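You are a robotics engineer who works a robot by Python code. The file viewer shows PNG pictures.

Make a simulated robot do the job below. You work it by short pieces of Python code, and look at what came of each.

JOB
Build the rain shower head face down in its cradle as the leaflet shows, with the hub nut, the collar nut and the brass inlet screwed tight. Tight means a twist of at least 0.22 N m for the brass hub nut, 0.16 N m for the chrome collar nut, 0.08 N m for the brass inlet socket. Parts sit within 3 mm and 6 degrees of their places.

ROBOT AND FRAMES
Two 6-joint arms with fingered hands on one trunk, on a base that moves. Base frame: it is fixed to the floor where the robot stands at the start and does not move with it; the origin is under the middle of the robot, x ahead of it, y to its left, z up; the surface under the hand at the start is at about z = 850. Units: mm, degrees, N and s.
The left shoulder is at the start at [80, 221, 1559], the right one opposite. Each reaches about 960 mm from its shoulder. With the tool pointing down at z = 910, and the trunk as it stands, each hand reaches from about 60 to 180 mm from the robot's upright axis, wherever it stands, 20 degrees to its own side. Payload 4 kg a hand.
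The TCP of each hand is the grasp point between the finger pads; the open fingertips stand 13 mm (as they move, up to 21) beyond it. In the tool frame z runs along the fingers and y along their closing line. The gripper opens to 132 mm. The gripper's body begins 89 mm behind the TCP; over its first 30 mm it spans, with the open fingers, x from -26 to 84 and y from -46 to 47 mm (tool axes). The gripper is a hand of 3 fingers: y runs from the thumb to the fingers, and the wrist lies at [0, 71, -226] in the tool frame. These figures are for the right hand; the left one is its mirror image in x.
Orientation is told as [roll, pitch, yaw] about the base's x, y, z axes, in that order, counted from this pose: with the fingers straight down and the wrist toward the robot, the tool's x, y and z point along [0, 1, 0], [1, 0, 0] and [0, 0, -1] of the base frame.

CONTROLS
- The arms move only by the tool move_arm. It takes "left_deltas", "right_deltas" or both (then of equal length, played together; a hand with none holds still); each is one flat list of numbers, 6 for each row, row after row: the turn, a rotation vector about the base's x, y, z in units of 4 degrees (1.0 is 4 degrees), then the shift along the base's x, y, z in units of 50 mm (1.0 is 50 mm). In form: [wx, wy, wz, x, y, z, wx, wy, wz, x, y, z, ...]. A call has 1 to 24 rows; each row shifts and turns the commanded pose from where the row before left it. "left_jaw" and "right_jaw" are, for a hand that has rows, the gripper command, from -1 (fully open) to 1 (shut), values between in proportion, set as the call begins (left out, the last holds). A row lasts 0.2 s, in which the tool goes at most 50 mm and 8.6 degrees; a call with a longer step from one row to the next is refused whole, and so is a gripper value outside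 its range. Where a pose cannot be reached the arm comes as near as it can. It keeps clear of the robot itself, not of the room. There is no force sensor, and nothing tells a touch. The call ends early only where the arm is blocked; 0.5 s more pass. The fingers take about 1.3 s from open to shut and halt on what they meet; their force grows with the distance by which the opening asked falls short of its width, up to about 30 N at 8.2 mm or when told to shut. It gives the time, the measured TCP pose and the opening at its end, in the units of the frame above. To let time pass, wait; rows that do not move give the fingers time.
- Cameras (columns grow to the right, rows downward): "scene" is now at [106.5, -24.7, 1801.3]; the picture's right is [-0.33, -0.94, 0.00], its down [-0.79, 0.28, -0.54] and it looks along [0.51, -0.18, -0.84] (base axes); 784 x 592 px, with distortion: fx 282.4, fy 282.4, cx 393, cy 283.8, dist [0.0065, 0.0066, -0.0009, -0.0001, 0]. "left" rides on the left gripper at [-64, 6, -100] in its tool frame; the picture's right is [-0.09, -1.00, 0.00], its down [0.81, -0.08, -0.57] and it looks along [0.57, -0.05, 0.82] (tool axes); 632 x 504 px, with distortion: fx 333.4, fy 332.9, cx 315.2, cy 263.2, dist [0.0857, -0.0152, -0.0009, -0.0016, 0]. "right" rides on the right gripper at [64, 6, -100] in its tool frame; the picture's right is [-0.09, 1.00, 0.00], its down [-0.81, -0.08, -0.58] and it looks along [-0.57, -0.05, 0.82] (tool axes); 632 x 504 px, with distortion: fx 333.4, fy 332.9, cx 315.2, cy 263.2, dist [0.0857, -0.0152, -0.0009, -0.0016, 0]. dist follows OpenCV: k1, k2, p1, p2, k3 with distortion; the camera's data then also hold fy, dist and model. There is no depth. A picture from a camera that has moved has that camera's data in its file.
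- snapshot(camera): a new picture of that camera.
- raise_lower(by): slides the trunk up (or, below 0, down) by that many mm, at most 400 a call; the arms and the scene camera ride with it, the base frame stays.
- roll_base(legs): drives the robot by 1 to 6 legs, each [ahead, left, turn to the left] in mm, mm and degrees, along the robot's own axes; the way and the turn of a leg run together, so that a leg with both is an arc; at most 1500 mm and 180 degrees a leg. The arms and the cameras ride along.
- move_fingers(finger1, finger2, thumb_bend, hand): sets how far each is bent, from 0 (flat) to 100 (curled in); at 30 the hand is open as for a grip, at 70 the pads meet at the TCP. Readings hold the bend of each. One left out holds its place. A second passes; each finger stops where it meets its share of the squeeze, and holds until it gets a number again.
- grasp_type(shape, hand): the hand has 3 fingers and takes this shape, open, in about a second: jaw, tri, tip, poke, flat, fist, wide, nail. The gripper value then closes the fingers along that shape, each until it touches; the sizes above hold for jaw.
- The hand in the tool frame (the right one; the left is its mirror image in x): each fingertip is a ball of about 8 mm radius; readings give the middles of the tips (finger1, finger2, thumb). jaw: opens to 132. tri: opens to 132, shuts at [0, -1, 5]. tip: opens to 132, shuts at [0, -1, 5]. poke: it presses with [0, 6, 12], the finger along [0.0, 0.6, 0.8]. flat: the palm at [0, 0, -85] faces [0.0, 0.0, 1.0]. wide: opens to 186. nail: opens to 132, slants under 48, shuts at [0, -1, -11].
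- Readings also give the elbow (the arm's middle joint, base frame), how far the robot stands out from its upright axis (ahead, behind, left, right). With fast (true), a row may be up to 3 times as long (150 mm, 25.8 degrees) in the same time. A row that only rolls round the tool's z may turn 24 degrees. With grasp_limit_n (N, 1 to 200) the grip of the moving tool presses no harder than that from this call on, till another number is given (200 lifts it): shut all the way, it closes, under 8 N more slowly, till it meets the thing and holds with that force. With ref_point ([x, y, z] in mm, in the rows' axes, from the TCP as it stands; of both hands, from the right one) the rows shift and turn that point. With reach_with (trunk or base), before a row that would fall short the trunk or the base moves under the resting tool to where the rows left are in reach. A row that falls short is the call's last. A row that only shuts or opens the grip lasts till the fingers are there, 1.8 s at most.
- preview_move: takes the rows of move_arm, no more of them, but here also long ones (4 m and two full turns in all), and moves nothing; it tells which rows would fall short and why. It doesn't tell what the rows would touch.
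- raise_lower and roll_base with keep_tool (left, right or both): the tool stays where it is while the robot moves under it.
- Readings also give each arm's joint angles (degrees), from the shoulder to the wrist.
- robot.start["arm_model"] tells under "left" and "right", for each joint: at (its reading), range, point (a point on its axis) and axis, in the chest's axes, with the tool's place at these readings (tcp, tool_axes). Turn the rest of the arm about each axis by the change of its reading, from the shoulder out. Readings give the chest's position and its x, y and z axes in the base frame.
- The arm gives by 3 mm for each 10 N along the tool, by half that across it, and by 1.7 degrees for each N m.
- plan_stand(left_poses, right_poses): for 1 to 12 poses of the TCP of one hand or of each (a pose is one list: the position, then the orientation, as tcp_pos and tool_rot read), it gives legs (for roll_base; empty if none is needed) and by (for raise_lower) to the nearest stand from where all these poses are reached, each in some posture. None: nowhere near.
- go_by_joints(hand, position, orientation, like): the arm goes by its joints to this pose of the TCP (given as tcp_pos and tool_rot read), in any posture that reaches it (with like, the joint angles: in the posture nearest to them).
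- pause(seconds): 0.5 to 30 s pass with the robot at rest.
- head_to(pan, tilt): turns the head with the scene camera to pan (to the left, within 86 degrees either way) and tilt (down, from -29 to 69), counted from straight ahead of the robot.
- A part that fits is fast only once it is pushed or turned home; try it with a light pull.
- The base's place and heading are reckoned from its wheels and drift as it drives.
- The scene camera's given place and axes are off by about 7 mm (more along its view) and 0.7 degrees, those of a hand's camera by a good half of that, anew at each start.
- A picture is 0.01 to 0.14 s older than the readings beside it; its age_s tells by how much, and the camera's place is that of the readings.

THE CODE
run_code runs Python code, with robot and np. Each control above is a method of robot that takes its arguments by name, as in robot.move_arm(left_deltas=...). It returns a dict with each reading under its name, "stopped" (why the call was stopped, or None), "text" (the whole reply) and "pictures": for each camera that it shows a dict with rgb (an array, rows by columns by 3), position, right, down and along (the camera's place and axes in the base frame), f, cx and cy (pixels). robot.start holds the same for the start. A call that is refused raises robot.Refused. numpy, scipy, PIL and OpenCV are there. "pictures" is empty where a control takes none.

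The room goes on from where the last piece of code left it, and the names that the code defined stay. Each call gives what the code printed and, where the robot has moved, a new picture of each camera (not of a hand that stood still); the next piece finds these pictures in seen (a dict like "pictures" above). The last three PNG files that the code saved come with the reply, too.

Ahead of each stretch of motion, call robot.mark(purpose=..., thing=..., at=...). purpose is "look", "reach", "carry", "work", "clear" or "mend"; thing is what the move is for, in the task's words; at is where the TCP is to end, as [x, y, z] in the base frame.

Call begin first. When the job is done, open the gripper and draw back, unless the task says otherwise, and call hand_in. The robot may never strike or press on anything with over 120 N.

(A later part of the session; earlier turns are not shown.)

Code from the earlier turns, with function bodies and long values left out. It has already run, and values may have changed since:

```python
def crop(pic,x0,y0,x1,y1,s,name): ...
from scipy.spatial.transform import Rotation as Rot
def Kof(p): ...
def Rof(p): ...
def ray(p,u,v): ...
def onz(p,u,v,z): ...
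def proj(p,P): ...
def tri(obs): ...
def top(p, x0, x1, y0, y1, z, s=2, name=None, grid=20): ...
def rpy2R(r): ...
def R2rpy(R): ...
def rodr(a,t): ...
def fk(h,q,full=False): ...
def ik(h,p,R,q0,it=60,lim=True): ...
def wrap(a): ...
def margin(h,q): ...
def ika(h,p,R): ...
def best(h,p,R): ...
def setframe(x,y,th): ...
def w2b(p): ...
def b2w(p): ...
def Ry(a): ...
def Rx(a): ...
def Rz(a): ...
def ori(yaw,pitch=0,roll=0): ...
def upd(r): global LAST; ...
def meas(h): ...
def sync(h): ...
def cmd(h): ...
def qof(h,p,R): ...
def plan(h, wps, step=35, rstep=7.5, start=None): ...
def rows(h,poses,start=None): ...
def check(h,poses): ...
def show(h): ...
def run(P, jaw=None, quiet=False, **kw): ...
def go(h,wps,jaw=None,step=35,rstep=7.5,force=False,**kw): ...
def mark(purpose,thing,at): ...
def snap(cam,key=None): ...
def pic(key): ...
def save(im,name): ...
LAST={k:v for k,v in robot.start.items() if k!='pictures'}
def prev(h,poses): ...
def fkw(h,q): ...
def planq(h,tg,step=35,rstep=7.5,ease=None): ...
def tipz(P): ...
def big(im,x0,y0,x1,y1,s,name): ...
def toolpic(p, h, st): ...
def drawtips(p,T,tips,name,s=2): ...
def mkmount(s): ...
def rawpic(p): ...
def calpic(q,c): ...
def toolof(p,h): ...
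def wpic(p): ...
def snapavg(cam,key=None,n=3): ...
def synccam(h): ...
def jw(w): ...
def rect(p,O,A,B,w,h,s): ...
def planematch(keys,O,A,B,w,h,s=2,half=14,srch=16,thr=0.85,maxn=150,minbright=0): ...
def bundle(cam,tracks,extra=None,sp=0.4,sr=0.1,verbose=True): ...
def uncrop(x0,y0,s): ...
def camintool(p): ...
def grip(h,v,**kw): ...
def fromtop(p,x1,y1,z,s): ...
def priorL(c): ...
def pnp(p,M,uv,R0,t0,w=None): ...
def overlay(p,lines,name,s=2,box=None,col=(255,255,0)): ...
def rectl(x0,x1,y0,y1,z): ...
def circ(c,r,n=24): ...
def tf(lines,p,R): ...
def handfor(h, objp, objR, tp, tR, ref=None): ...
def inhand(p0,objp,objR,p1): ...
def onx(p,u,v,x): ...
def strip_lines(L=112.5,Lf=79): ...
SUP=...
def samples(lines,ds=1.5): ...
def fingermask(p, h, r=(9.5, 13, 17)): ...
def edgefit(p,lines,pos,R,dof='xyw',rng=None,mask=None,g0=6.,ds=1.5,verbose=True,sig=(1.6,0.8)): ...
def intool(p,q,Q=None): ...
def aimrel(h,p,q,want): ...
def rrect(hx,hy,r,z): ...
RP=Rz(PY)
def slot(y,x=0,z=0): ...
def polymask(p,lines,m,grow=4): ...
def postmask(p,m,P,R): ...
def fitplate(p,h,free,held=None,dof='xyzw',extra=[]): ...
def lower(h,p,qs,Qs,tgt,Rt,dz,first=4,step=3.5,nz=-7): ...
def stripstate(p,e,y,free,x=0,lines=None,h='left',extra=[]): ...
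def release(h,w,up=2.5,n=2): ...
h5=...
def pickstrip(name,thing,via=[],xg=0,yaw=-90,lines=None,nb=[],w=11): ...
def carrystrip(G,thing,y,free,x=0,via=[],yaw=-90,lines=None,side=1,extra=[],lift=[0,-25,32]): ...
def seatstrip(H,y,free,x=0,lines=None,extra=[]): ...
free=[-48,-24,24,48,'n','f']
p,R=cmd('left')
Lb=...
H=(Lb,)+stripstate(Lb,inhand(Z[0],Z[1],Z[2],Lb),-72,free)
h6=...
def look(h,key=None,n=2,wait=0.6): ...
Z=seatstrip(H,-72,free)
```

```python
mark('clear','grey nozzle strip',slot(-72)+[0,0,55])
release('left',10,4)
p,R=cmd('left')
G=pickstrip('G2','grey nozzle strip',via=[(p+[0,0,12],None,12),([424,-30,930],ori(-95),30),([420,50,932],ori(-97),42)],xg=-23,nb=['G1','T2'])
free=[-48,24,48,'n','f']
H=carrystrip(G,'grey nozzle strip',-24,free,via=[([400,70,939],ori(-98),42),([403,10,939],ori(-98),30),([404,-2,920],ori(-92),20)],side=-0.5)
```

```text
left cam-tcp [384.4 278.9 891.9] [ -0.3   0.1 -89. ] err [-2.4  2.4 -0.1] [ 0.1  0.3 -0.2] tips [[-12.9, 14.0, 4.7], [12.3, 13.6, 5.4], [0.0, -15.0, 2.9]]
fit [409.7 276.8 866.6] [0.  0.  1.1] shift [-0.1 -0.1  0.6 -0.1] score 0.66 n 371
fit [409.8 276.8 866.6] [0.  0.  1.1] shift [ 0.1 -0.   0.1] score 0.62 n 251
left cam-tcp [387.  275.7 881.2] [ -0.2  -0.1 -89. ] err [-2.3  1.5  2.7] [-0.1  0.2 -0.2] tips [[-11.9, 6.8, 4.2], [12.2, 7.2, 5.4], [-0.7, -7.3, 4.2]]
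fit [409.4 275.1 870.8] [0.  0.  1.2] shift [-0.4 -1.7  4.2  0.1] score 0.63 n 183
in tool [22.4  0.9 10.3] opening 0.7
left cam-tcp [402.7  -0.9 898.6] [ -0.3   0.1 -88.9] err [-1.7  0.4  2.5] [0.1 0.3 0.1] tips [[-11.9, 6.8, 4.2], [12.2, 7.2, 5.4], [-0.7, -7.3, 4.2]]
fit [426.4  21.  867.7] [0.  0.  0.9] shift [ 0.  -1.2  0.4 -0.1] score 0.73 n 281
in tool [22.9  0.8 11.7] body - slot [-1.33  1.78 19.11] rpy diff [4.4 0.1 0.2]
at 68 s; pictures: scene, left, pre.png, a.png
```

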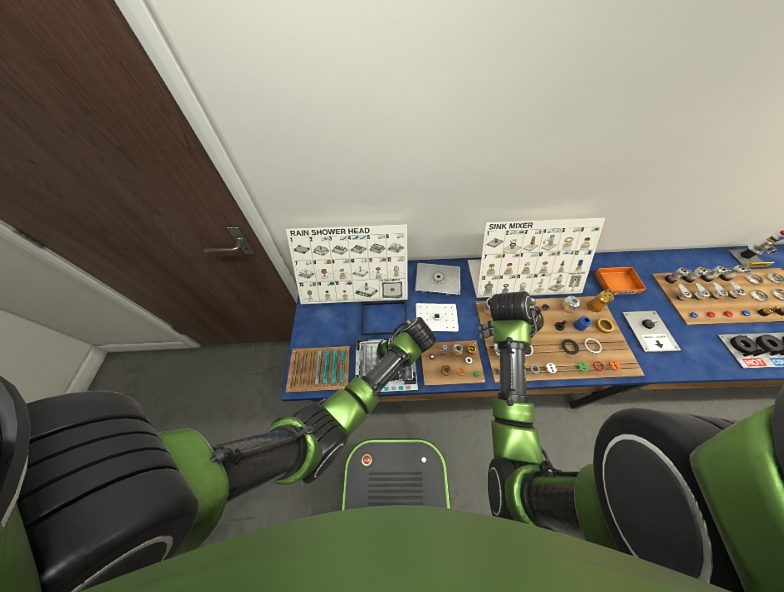

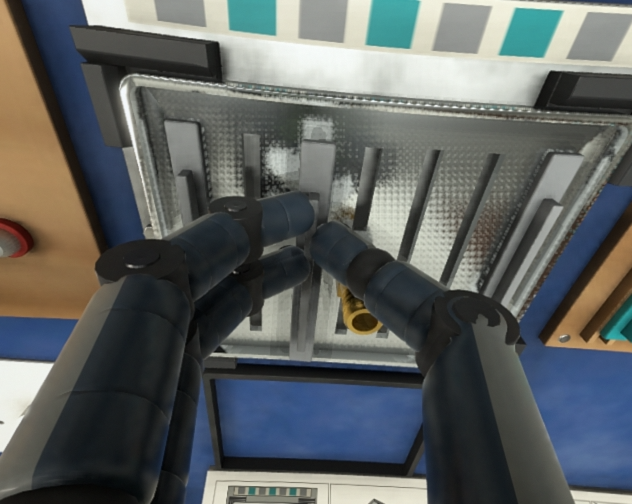

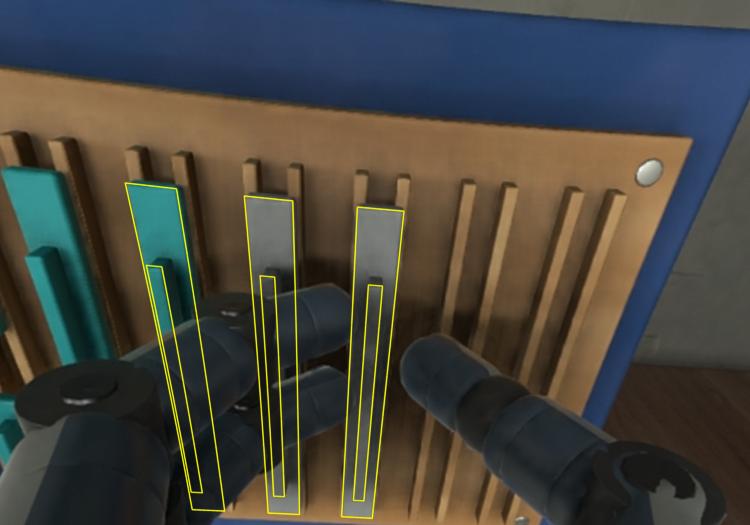

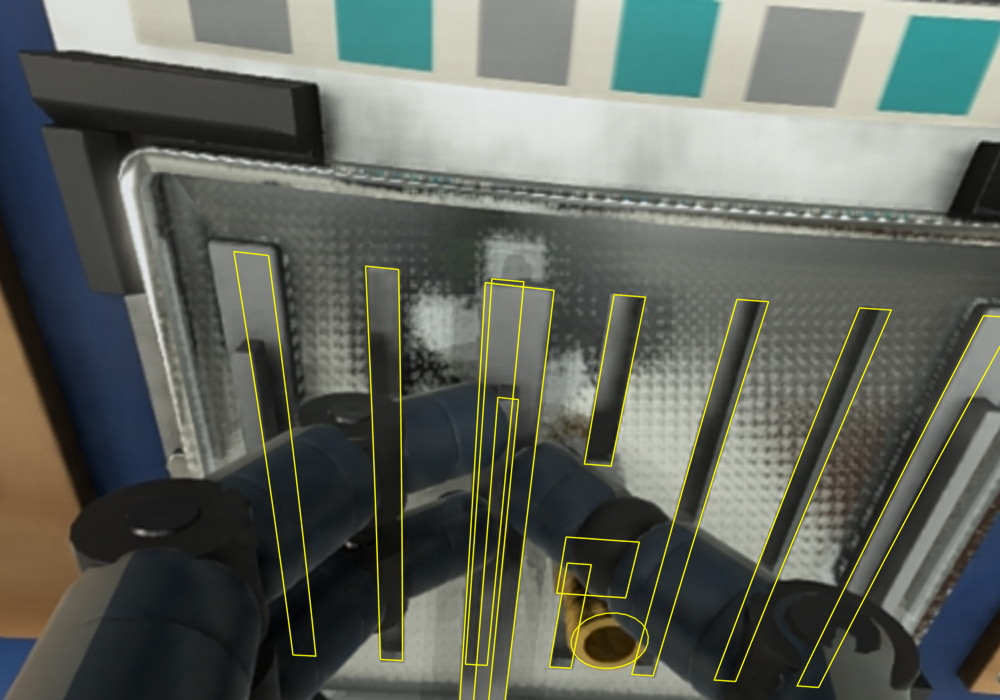

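```python
Z=seatstrip(H,-24,free)
```

```text
left t 70.2 tcp [404.5  -3.6 884.9] rpy [ -0.2  -0.1 -89. ] err [-1.2  0.1  5.9] [-0.1  0.2  0.1] w 0.9 bend [70.0, 70.0, 71.0] stop None
left cam-tcp [403.5  -3.2 882.9] [ -0.2  -0.1 -88.9] err [-2.2  0.4  3.9] [-0.1  0.2  0.3] tips [[-11.9, 6.8, 4.2], [12.2, 7.2, 5.4], [-0.7, -7.3, 4.2]]
fit [425.1  20.9 867.1] [0.  0.  1.1] shift [-1.3 -1.3 -0.2  0.1] score 0.73 n 264
in tool [22.8  0.7 11.3] body - slot [ 0.76 -0.39  4.43] rpy diff [4.2 0.  0. ]
at 71 s; pictures: scene, left, a.png
```

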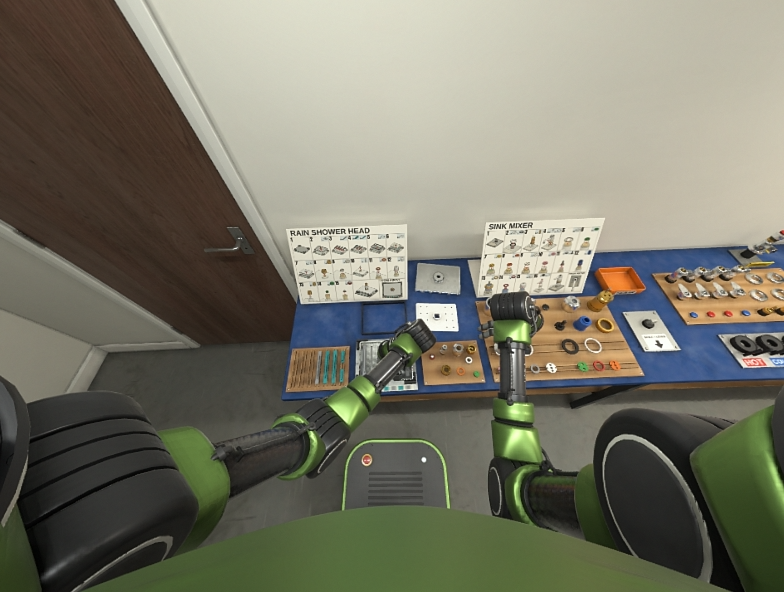

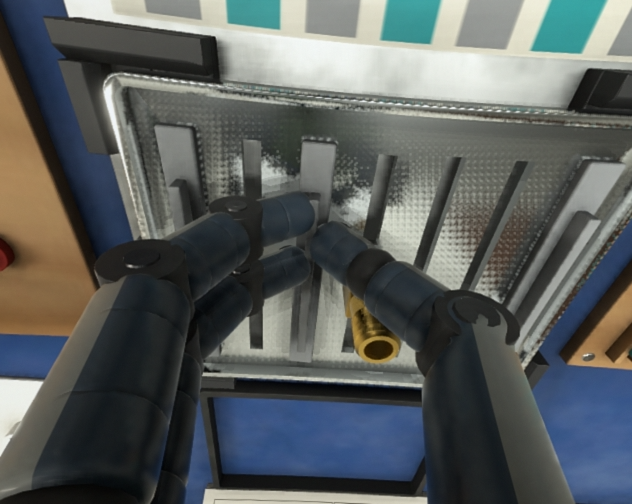

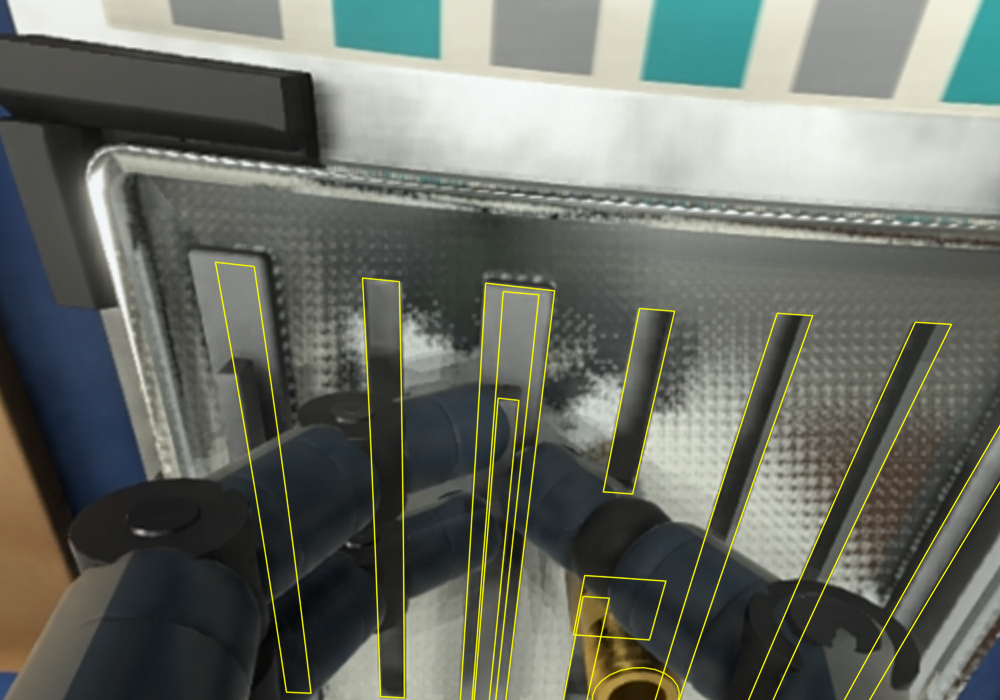

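```python
exec(h5.replace('[0,0.3,11.8]','[0,0.3,11.0]').replace('0.6<LAST','0.3<LAST'))
def tipmin(P,w=10): return [int(min((p+R@np.array(t))[2] for t in ([12,w/2+8,5],[-12,w/2+8,5],[0,-w/2-8,4]))-8) for p,R in P]
def planq(h,tg,step=35,rstep=7.5,ease=None,start=None,lift=0):
    st=start or cmd(h);qa=qof(h,*st);qb=qof(h,*tg)
    for n in range(2,80):
        out=[]
        for i in range(1,n+1):
            s=np.full(6,i/n)
            if ease: s=s**np.array(ease)
            p,R=fkw(h,qa+(qb-qa)*s);out.append((p+[0,0,lift*np.sin(np.pi*i/n)],R))
        out[-1]=(np.array(tg[0],float),tg[1])
        r=rows(h,out,st)
        if np.linalg.norm(r[:,:3],axis=1).max()*4<=rstep and np.linalg.norm(r[:,3:],axis=1).max()*50<=step: break
    return out
p,R=cmd('left')
A=(np.array([398,-2,930.]),ori(-92,-5));B=(SUP['G1']+[23,-8,50],ori(91.2,-3))
PT=planq('left',B,40,8.3,start=A,lift=25)
check('left',PT);print(tipmin(PT));print([x[0].round().astype(int).tolist() for x in PT])
print(prev('left',[(p+[0,0,14],R),A]+PT[:22])['text'][:300])
```

```text
left rows 24 min margin 5 max joint step 5 end q [17, -4, 90, 39, -93, 74] 
[915, 916, 916, 916, 917, 918, 918, 919, 919, 920, 920, 919, 918, 917, 916, 914, 913, 911, 909, 907, 905, 904, 903, 902]
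[[408, 5, 929], [417, 11, 930], [426, 19, 930], [435, 27, 931], [443, 37, 932], [451, 47, 934], [458, 58, 935], [464, 70, 936], [470, 82, 936], [474, 96, 937], [477, 109, 937], [480, 123, 937], [481, 136, 936], [480, 150, 935], [479, 163, 933], [476, 175, 931], [473, 187, 929], [469, 198, 927], [464, 208, 924], [458, 217, 922], [452, 225, 920], [446, 232, 918], [439, 237, 917], [433, 242, 916]]
every row is in reach
left fingertips at the last pose, as now bent (base frame): [[895.0, 57.0, 918.0], [883.0, 77.0, 915.0], [876.0, 60.0, 916.0]]
at 71 s; pictures: scene
```

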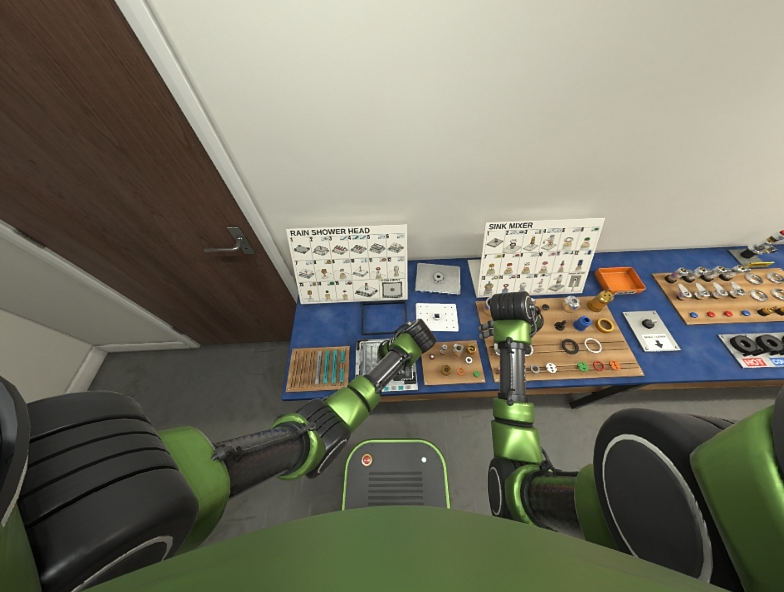

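```python
mark('clear','grey nozzle strip',slot(-24,-25,65))
release('left',10,4)
p,R=cmd('left')
A=(np.array([398,-2,935.]),ori(-92,-6))
PT=planq('left',B,40,8.3,start=A,lift=25)
via=[(p+[0,0,12],None,12),(A[0],A[1],20)]+[(a,b,45,8.55) for a,b in PT]
G=pickstrip('G1','grey nozzle strip',via=via,xg=23,yaw=90,nb=['T1','T2'])
```

```text
left cam-tcp [430.5 249.4 893.8] [-0.2 -0.1 91.4] err [-2.9 -0.8  1.8] [ 0.1 -0.2  0.2] tips [[-11.6, 11.9, 5.3], [12.1, 12.8, 4.7], [0.2, -14.4, 4.3]]
fit [408.8 251.  867.2] [0.  0.  1.5] shift [-1.6  1.3  1.2  0.3] score 0.70 n 545
fit [408.9 250.8 867.2] [0.  0.  1.4] shift [ 0.1 -0.1 -0.1] score 0.68 n 233
left cam-tcp [431.9 251.5 880.2] [-0.2 -0.1 91.3] err [-2.8 -0.4  3.9] [ 0.1 -0.2  0.1] tips [[-12.7, 7.3, 4.2], [11.9, 7.2, 4.5], [0.0, -6.8, 2.6]]
fit [409.3 251.4 869.8] [0.  0.  1.7] shift [0.4 0.6 2.6 0.3] score 0.64 n 177
in tool [22.7  0.4 10.3] opening 1.7
at 83 s; pictures: scene, left, pre.png
```

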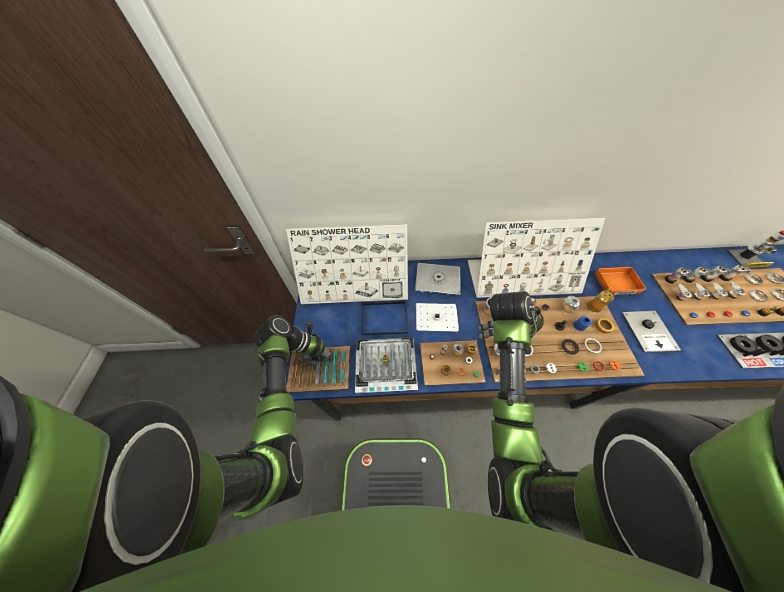

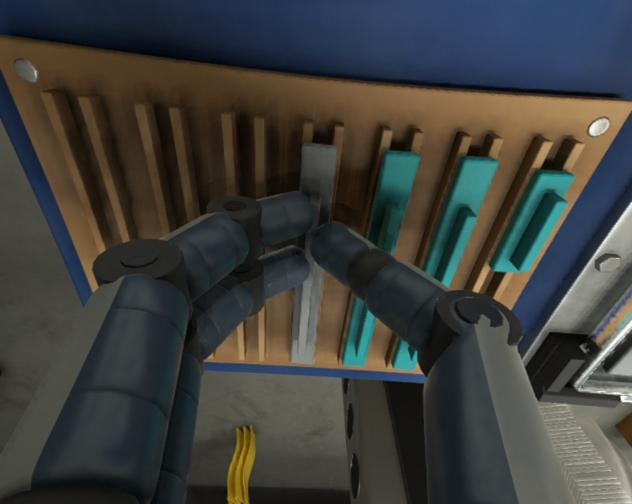

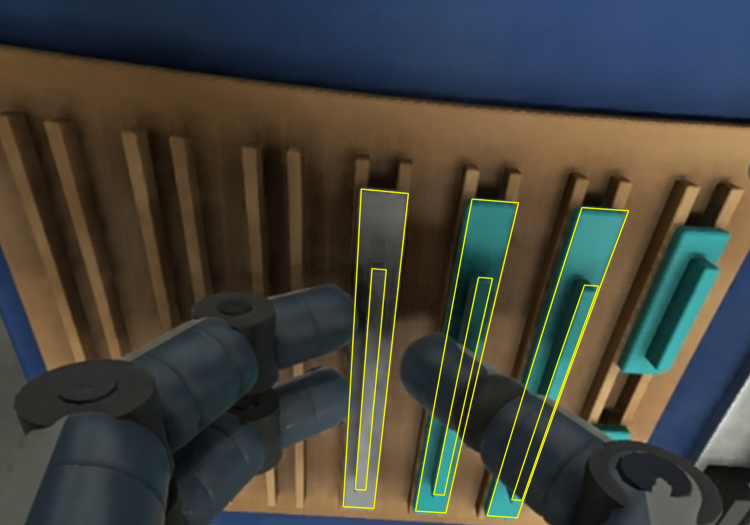

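```python
PP=np.array([425.8,21.4,867.4])
free=[-48,48,'n','f']
H=carrystrip(G,'grey nozzle strip',24,free,yaw=90,via=[([445,90,915],ori(91),42)])
```

```text
left cam-tcp [447.2  43.7 896.7] [ 0.1  0.  90.8] err [-0.9 -1.8  0.5] [-0.   0.1 -0.2] tips [[-12.7, 7.3, 4.2], [11.9, 7.2, 4.5], [-0.1, -7.5, 1.8]]
fit [425.9  21.8 867.5] [0.  0.  1.2] shift [0.1 0.4 0.1 0.2] score 0.58 n 219
in tool [22.2  0.2  9.2] body - slot [-0.48 -2.19 20.14] rpy diff [-5.4  0.3 -0.1]
at 87 s; pictures: scene, left, a.png
```

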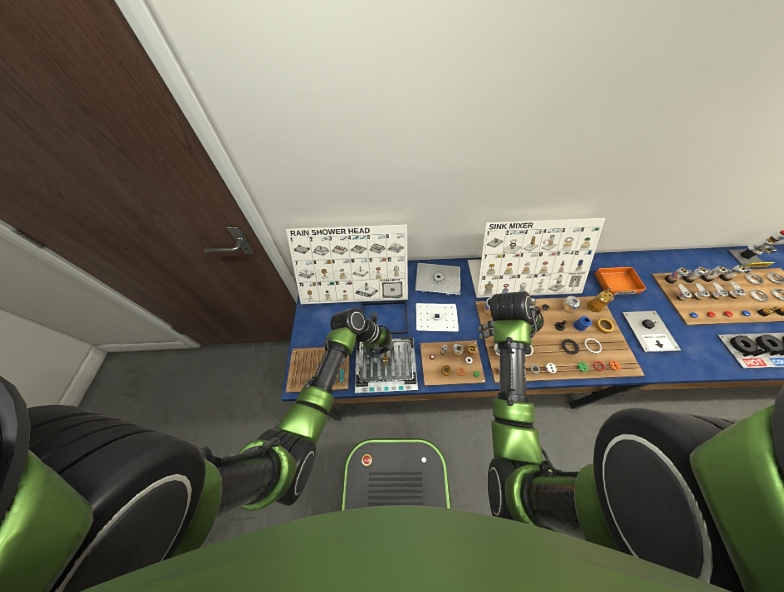

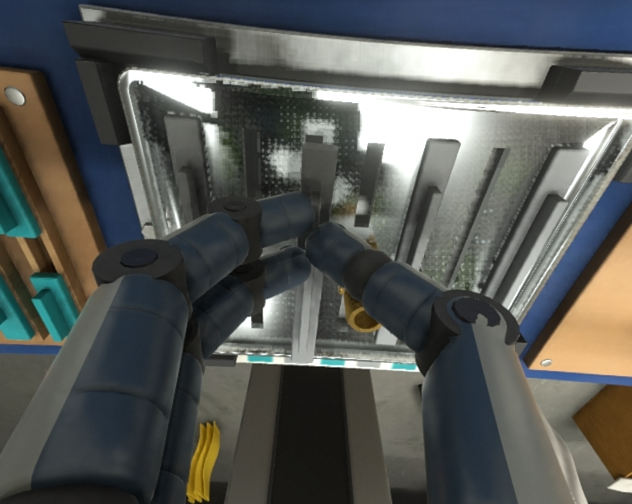

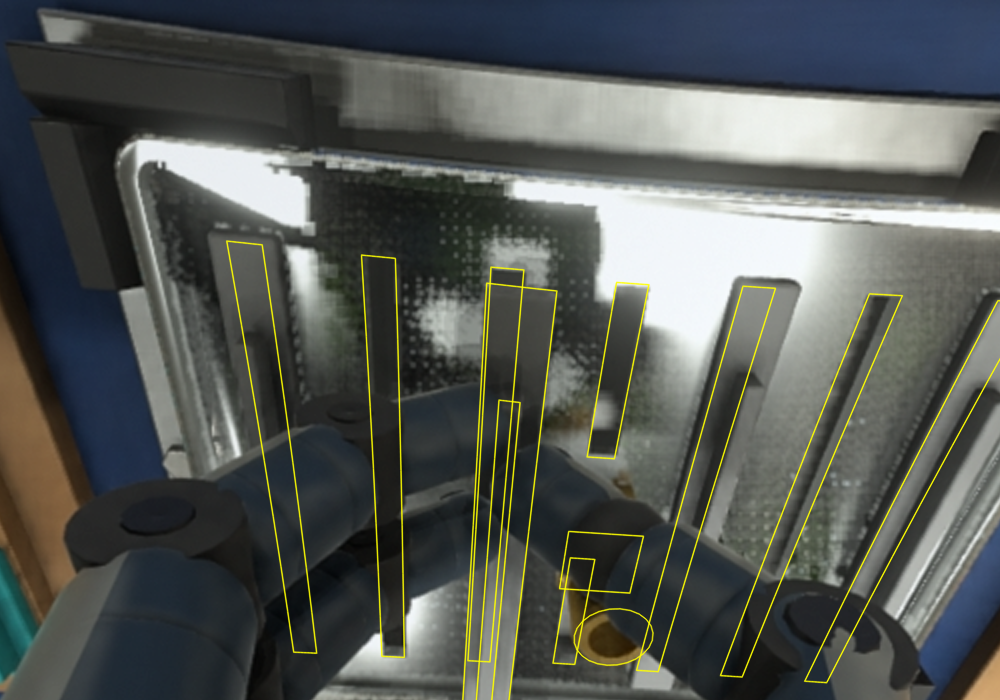

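```python
Z=seatstrip(H,24,free)
```

```text
left t 88.3 tcp [446.7  47.1 884.5] rpy [ 0.   0.  90.7] err [-1.9 -1.1  6.4] [ 0.   0.  -0.3] w 2.3 bend [71.0, 71.0, 73.0] stop None
left cam-tcp [448.6  46.5 882.2] [ 0.1 -0.1 90.8] err [-0.  -1.8  4.1] [ 0.1  0.1 -0.2] tips [[-12.7, 7.3, 4.2], [11.5, 7.2, 3.5], [0.4, -6.9, 3.2]]
fit [426.2  21.9 867.1] [0.  0.  1.1] shift [ 0.4  0.5 -0.3  0.1] score 0.65 n 201
in tool [21.8 -0.4 10. ] body - slot [ 0.98 -0.04  5.1 ] rpy diff [-4.2  0.3 -0. ]
at 89 s; pictures: scene, left, a.png
```

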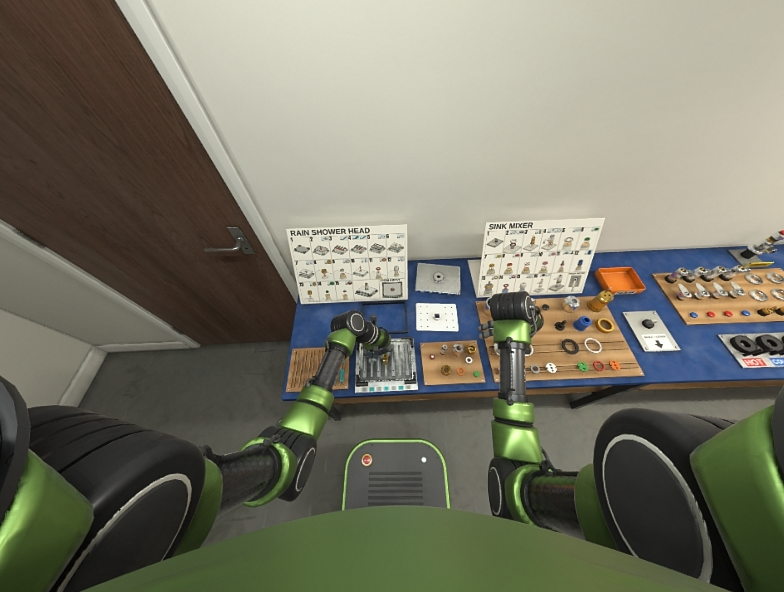

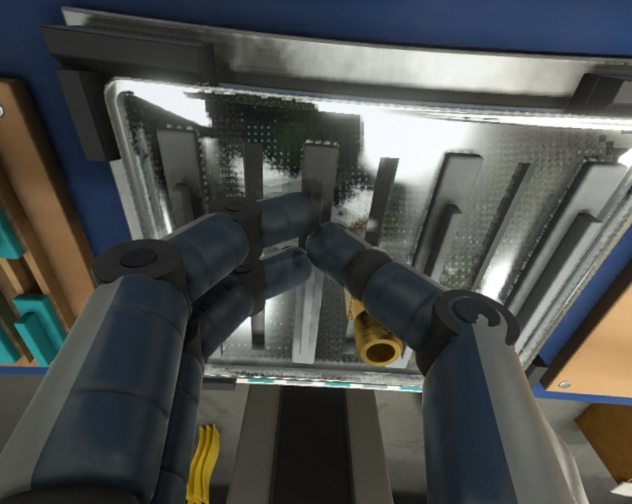

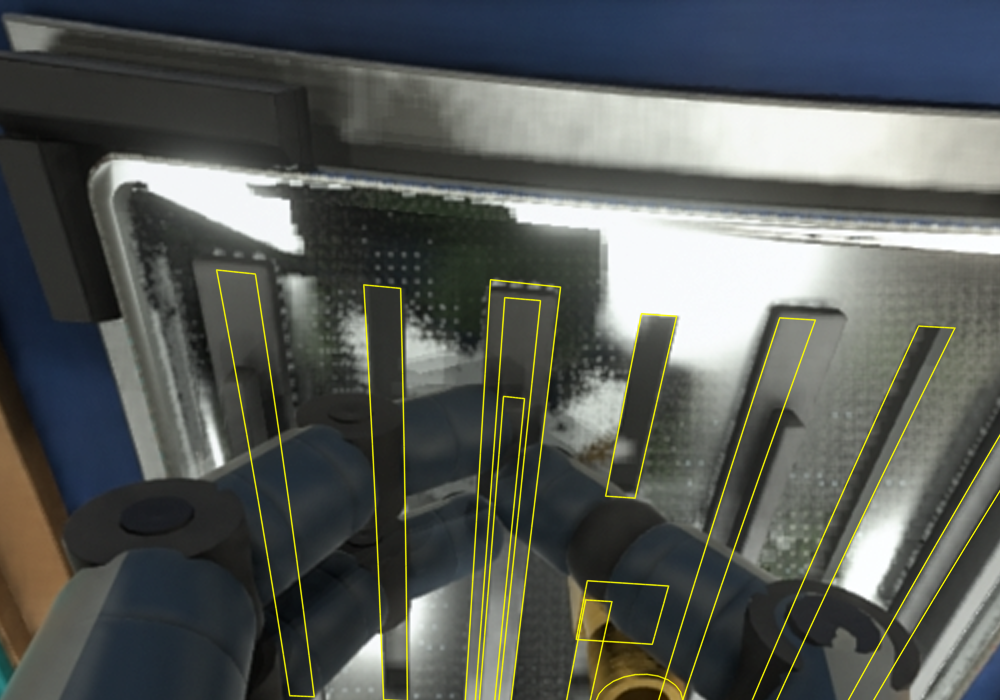

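```python
mark('clear','grey nozzle strip',slot(24,23,50))
release('left',10,4)
p,R=cmd('left')
G=pickstrip('T2','long teal nozzle strip',via=[(p+[0,0,12],None,12),(p+[0,30,32],None,25)],yaw=90,nb=['T1'])
def placed(ys): return sum([[np.array(L)+[0,y,3.3] for L in strip_lines()] for y in ys],[])
free=[48,'n','f']
H=carrystrip(G,'long teal nozzle strip',-48,free,yaw=90,via=[([420,80,940],ori(91),42),([426,5,940],ori(91),38)],extra=placed([-72,-24,24,72]))
```

```text
left cam-tcp [407.8 220.9 894.7] [ 0.1 -0.  90.9] err [-3.1 -1.6  2.7] [ 0.   0.1 -0.3] tips [[-11.6, 13.6, 5.7], [11.8, 12.4, 4.9], [-0.7, -13.6, 3.7]]
fit [408.3 222.8 867.4] [0.  0.  1.5] shift [-2.7  0.3  1.4  0.3] score 0.67 n 421
fit [408.4 222.8 867.4] [0.  0.  1.4] shift [ 0.  -0.  -0.1] score 0.67 n 243
left cam-tcp [409.  224.3 879.3] [ 0.1 -0.1 90.8] err [-2.5  0.2  3.6] [ 0.1  0.1 -0.4] tips [[-12.1, 8.2, 5.5], [12.1, 8.2, 4.5], [0.2, -11.9, 3.4]]
fit [408.3 222.6 869. ] [0.  0.  1.3] shift [-0.  -0.2  1.5 -0.1] score 0.67 n 210
in tool [ 0.7 -1.7 10.4] opening 5.3
Traceback (most recent call last):
  File "code56", line 5, in <module>
    G=pickstrip('T2','long teal nozzle strip',via=[(p+[0,0,12],None,12),(p+[0,30,32],None,25)],yaw=90,nb=['T1'])
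AssertionError: not on the fin
at 95 s; pictures: scene, left, pre.png
```

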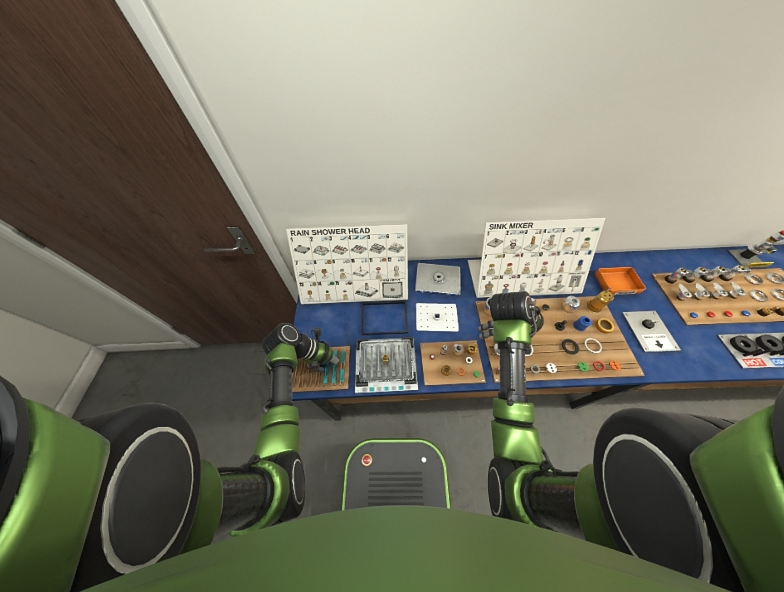

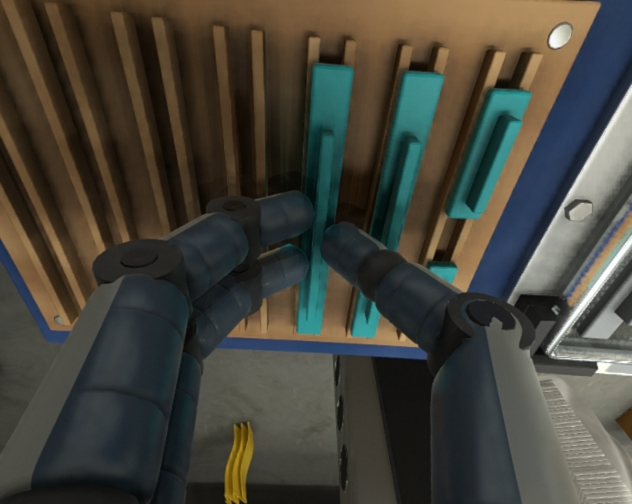

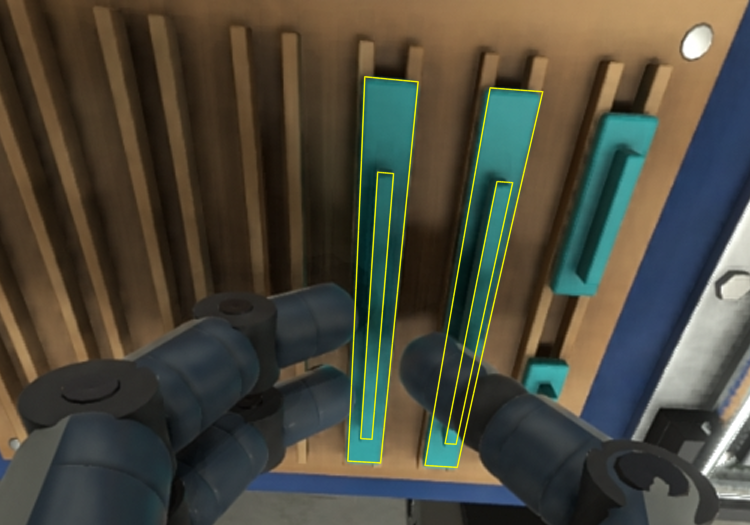

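```python
Lg=pic('LgripT2');mark('carry','long teal nozzle strip',slot(-48,0,15))
p,R=cmd('left');go('left',[(p+[0,0,4],None,1.4),(p+[0,0,16],None,6)])
Lg2=look('left','Lg2');m=fingermask(Lg2,'left')
e=inhand(Lg,np.array([408.3,222.6,868.]),Rz(1.3),Lg2)
q,Q=edgefit(Lg2,strip_lines(),*e,'xyzrw',dict(x=1.8,y=2.4,z=2),m);print(intool(Lg2,q))
overlay(Lg2,tf(strip_lines(),q,Q),'a.png',2,(160,0,560,350))
```

```text
left t 96.8 tcp [410.2 223.7 894.4] rpy [ 0.1 -0.1 91.1] err [-1.3 -0.4  2.7] [ 0.1  0.1 -0.1] w 3.5 bend [71.0, 71.0, 68.0] stop None
left cam-tcp [410.5 223.7 894.3] [-0.1 -0.  91.3] err [-1.  -0.4  2.6] [ 0.  -0.1  0.1] tips [[-11.8, 6.9, 4.6], [11.5, 5.8, 4.8], [-0.1, -10.5, 3.1]]
fit [409.8 221.7 882.5] [-3.2 -0.1  3.1] shift [-0.1 -0.3 -0.5 -3.2  1.3] score 0.70 n 197
[ 0.81025232 -1.96836084 11.82151435]
at 97 s; pictures: scene, left, a.png
```

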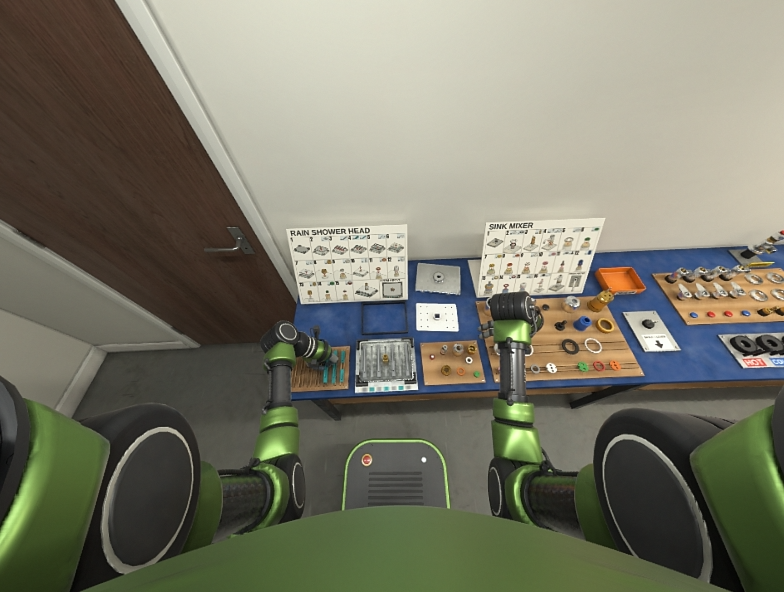

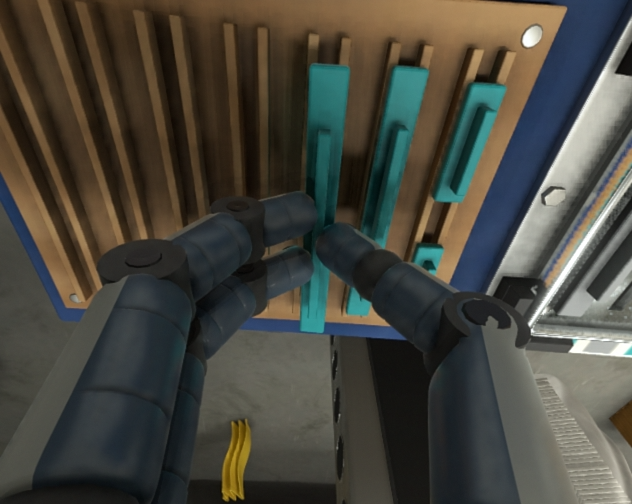

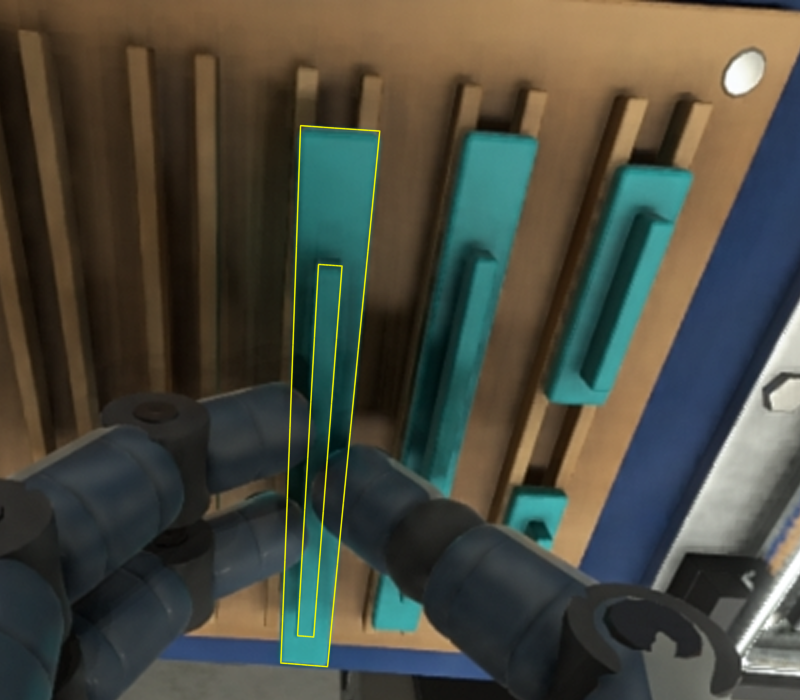

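```python
def placed(ys): return sum([[np.array(L)+[0,y,3.3] for L in strip_lines()] for y in ys],[])
exec(h5.replace('[0,0.3,11.8]','[0,0.3,11.4]').replace("0.6<LAST['left_gripper_width']<5","0.3<LAST['left_gripper_width']<6").replace("via+[(hov+[0,4*side,12]","via+[(hov+[0,4*side,12]").replace("[(p+[0,0,16],None,8),(p+lift,None,25)]","([(p+[0,0,16],None,8)] if lift[2]>20 else [])+[(p+lift,None,25)]"))
free=[48,'n','f'];EX=placed([-72,-24,24,72])
H=carrystrip((Lg2,q,Q),'long teal nozzle strip',-48,free,yaw=88.5,via=[([420,80,940],ori(90),42),([426,5,940],ori(89.5),38)],extra=EX,lift=[0,-25,18])
```

```text
left cam-tcp [424.8 -24.2 899.7] [-0.1  0.  89.5] err [-2.7  0.4  2. ] [-0.  -0.1 -0. ] tips [[-11.7, 6.7, 3.7], [11.5, 5.8, 4.8], [-0.1, -10.5, 3.1]]
fit [425.2  22.  867.1] [0. 0. 1.] shift [-0.6  0.6 -0.3 -0. ] score 0.52 n 784
in tool [ 0.7 -1.8  9.4] body - slot [-1.92 -0.   23.25] rpy diff [-3.1 -0.2  0.4]
at 101 s; pictures: scene, left, a.png
```

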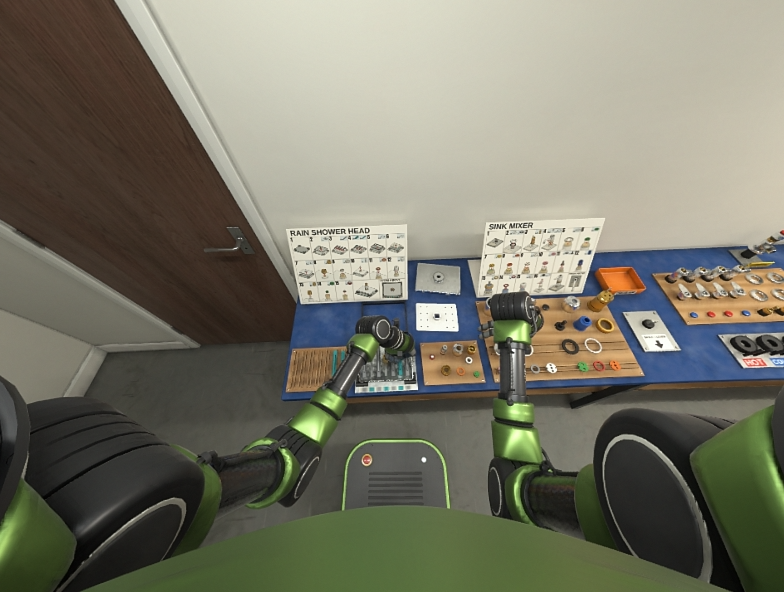

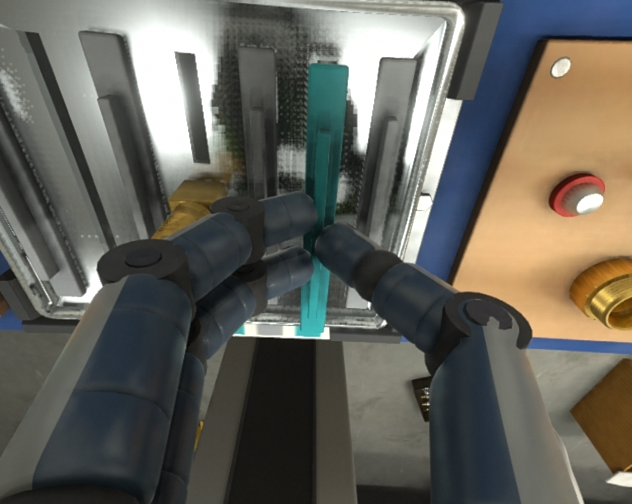

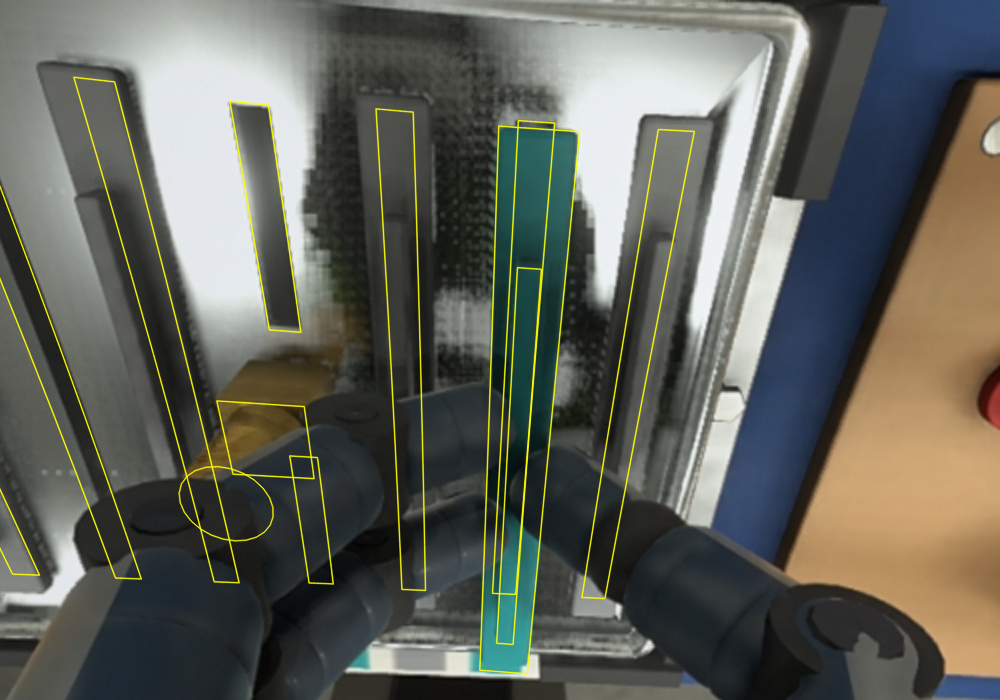

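```python
def seatstrip(H,y,free,x=0,lines=None,extra=[]):
    p0,qs,Qs,tgt,Rl=H
    dz=0.5*((qs-tgt)[2]-2.0)+0.5*(p0['tool'][0][2]-880.7)
    lower('left',p0,qs,Qs,tgt,Rl,dz,nz=-6)
    p=look('left','Lseat')
    return (p,)+stripstate(p,inhand(p0,qs,Qs,p),y,free,x,lines,extra=extra)
Z=seatstrip(H,-48,free,extra=EX)
```

```text
left t 102.6 tcp [428.2 -22.1 884.9] rpy [-0.4 -0.1 89.1] err [-1.2  2.2  7.3] [ 0.1 -0.4 -0. ] w 5.2 bend [71.0, 71.0, 68.0] stop None
left cam-tcp [429.1 -24.3 884.7] [-0.4 -0.  89. ] err [-0.2 -0.   7.1] [ 0.  -0.4 -0.1] tips [[-11.7, 6.7, 3.7], [11.5, 5.8, 4.8], [-0.1, -9.4, 2.4]]
fit [424.9  22.1 866.9] [0.  0.  1.1] shift [-0.9  0.7 -0.5  0.1] score 0.52 n 634
in tool [ 0.7 -1.8  9.4] body - slot [ 2.65 -0.2   8.33] rpy diff [-2.9 -0.5 -0.4]
at 103 s; pictures: scene, left, a.png
```

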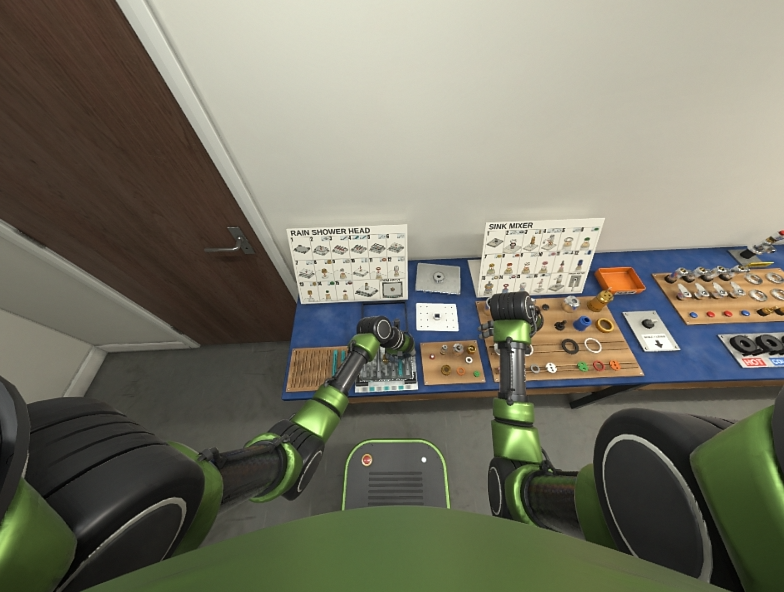

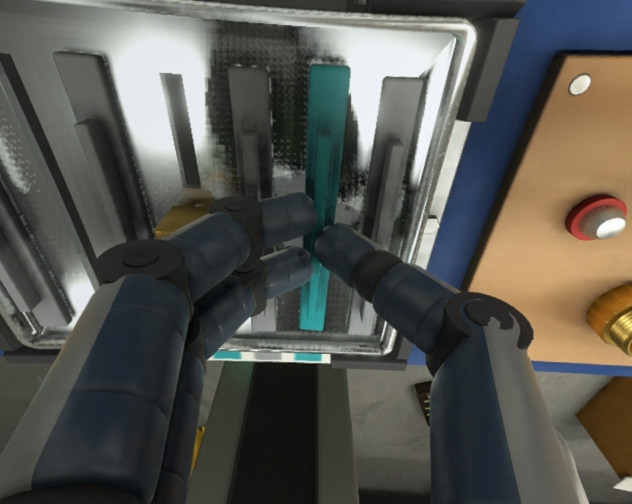

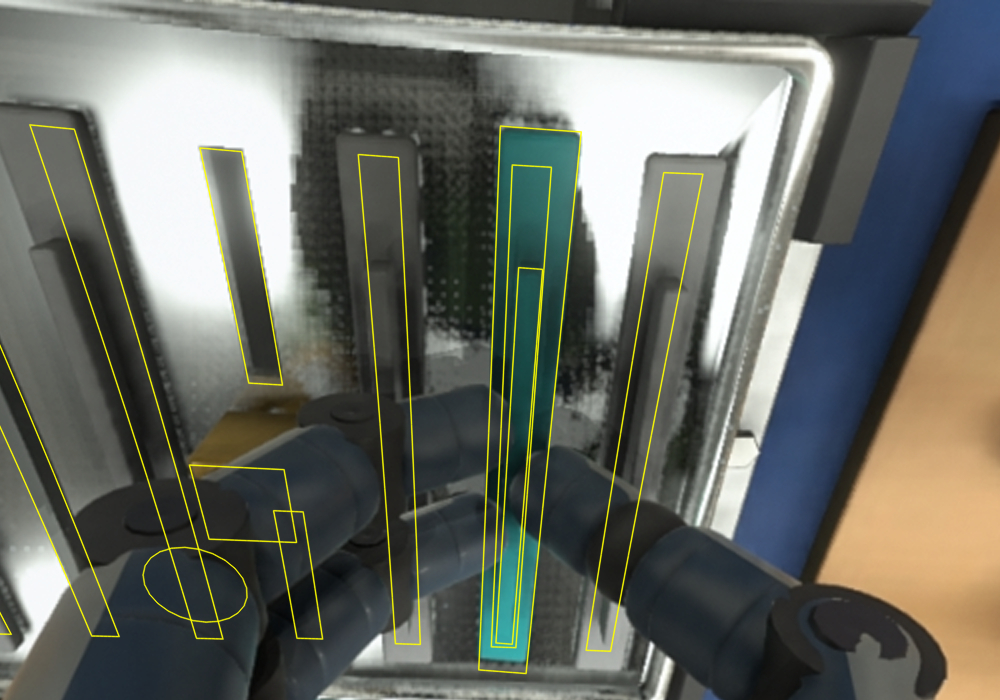

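```python
mark('mend','long teal nozzle strip',slot(-48,0,15))
p,R=cmd('left');go('left',[(p+[0,0,5],None,5),(p+[-2.8,0.3,5.5],Rz(0.3)@R,1.5),(p+[-2.8,0.3,1],None,2.5)])
Lq=look('left','Lseat')
Z=(Lq,)+stripstate(Lq,(slot(-48,0,4),RP),-48,free,extra=EX)
```

```text
left t 104.6 tcp [427.  -24.4 885.6] rpy [-0.4  0.  89. ] err [ 0.5 -0.4  7. ] [-0.  -0.4 -0.4] w 5.6 bend [71.0, 71.0, 68.0] stop None
left cam-tcp [427.6 -24.3 885.9] [-0.4 -0.  89.1] err [ 1.  -0.3  7.3] [ 0.  -0.4 -0.3] tips [[-11.7, 6.7, 3.7], [11.5, 5.8, 4.8], [-0.1, -9.4, 2.4]]
fit [424.   22.  868.1] [0.  0.  1.2] shift [-1.8  0.6  0.7  0.2] score 0.51 n 657
in tool [-0.1 -2.1 12.8] body - slot [ 2.77 -0.39  4.99] rpy diff [-3.8 -0.  -0.6]
at 105 s; pictures: scene, a.png
```

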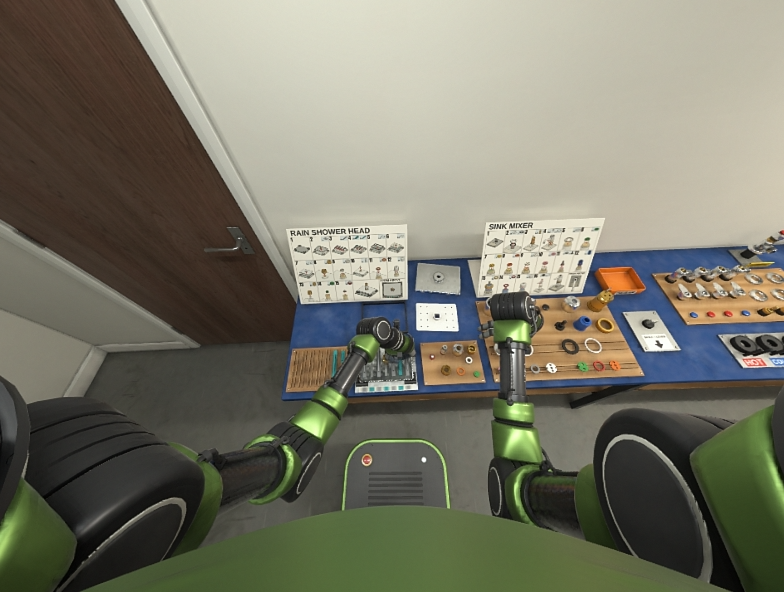

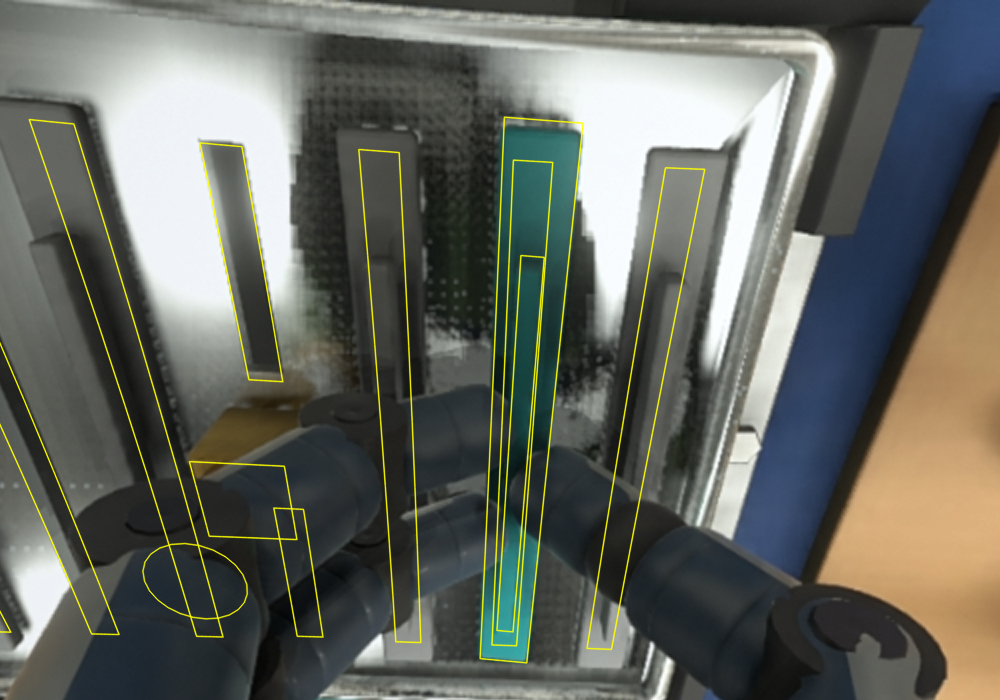

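```python
p,R=cmd('left');go('left',[(p+[0,0,10],None,5)])
Lq=look('left','Lhov')
H=(Lq,)+stripstate(Lq,inhand(Lg2,q,Q,Lq),-48,free,extra=EX)
big(Lq['rgb'],230,40,430,350,3.5,'b.png')
```

```text
left t 106.2 tcp [426.  -23.7 890.7] rpy [ 0.1 -0.1 89.1] err [-0.6  0.3  2.1] [ 0.1  0.1 -0.3] w 4.1 bend [71.0, 71.0, 68.0] stop None
left cam-tcp [425.1 -22.9 891.2] [ 0.  -0.1 89. ] err [-1.4  1.1  2.6] [ 0.1 -0.  -0.5] tips [[-12.2, 7.0, 3.7], [12.8, 6.0, 3.7], [-0.4, -9.9, 2.9]]
fit [422.8  23.7 868.8] [0.  0.  0.9] shift [-3.   2.3  1.4 -0.1] score 0.53 n 708
in tool [ 0.8 -1.8 12. ] body - slot [ 0.81 -0.4  10.37] rpy diff [-2.9 -0.1  0.4]
at 107 s; pictures: scene, left, a.png, b.png
```

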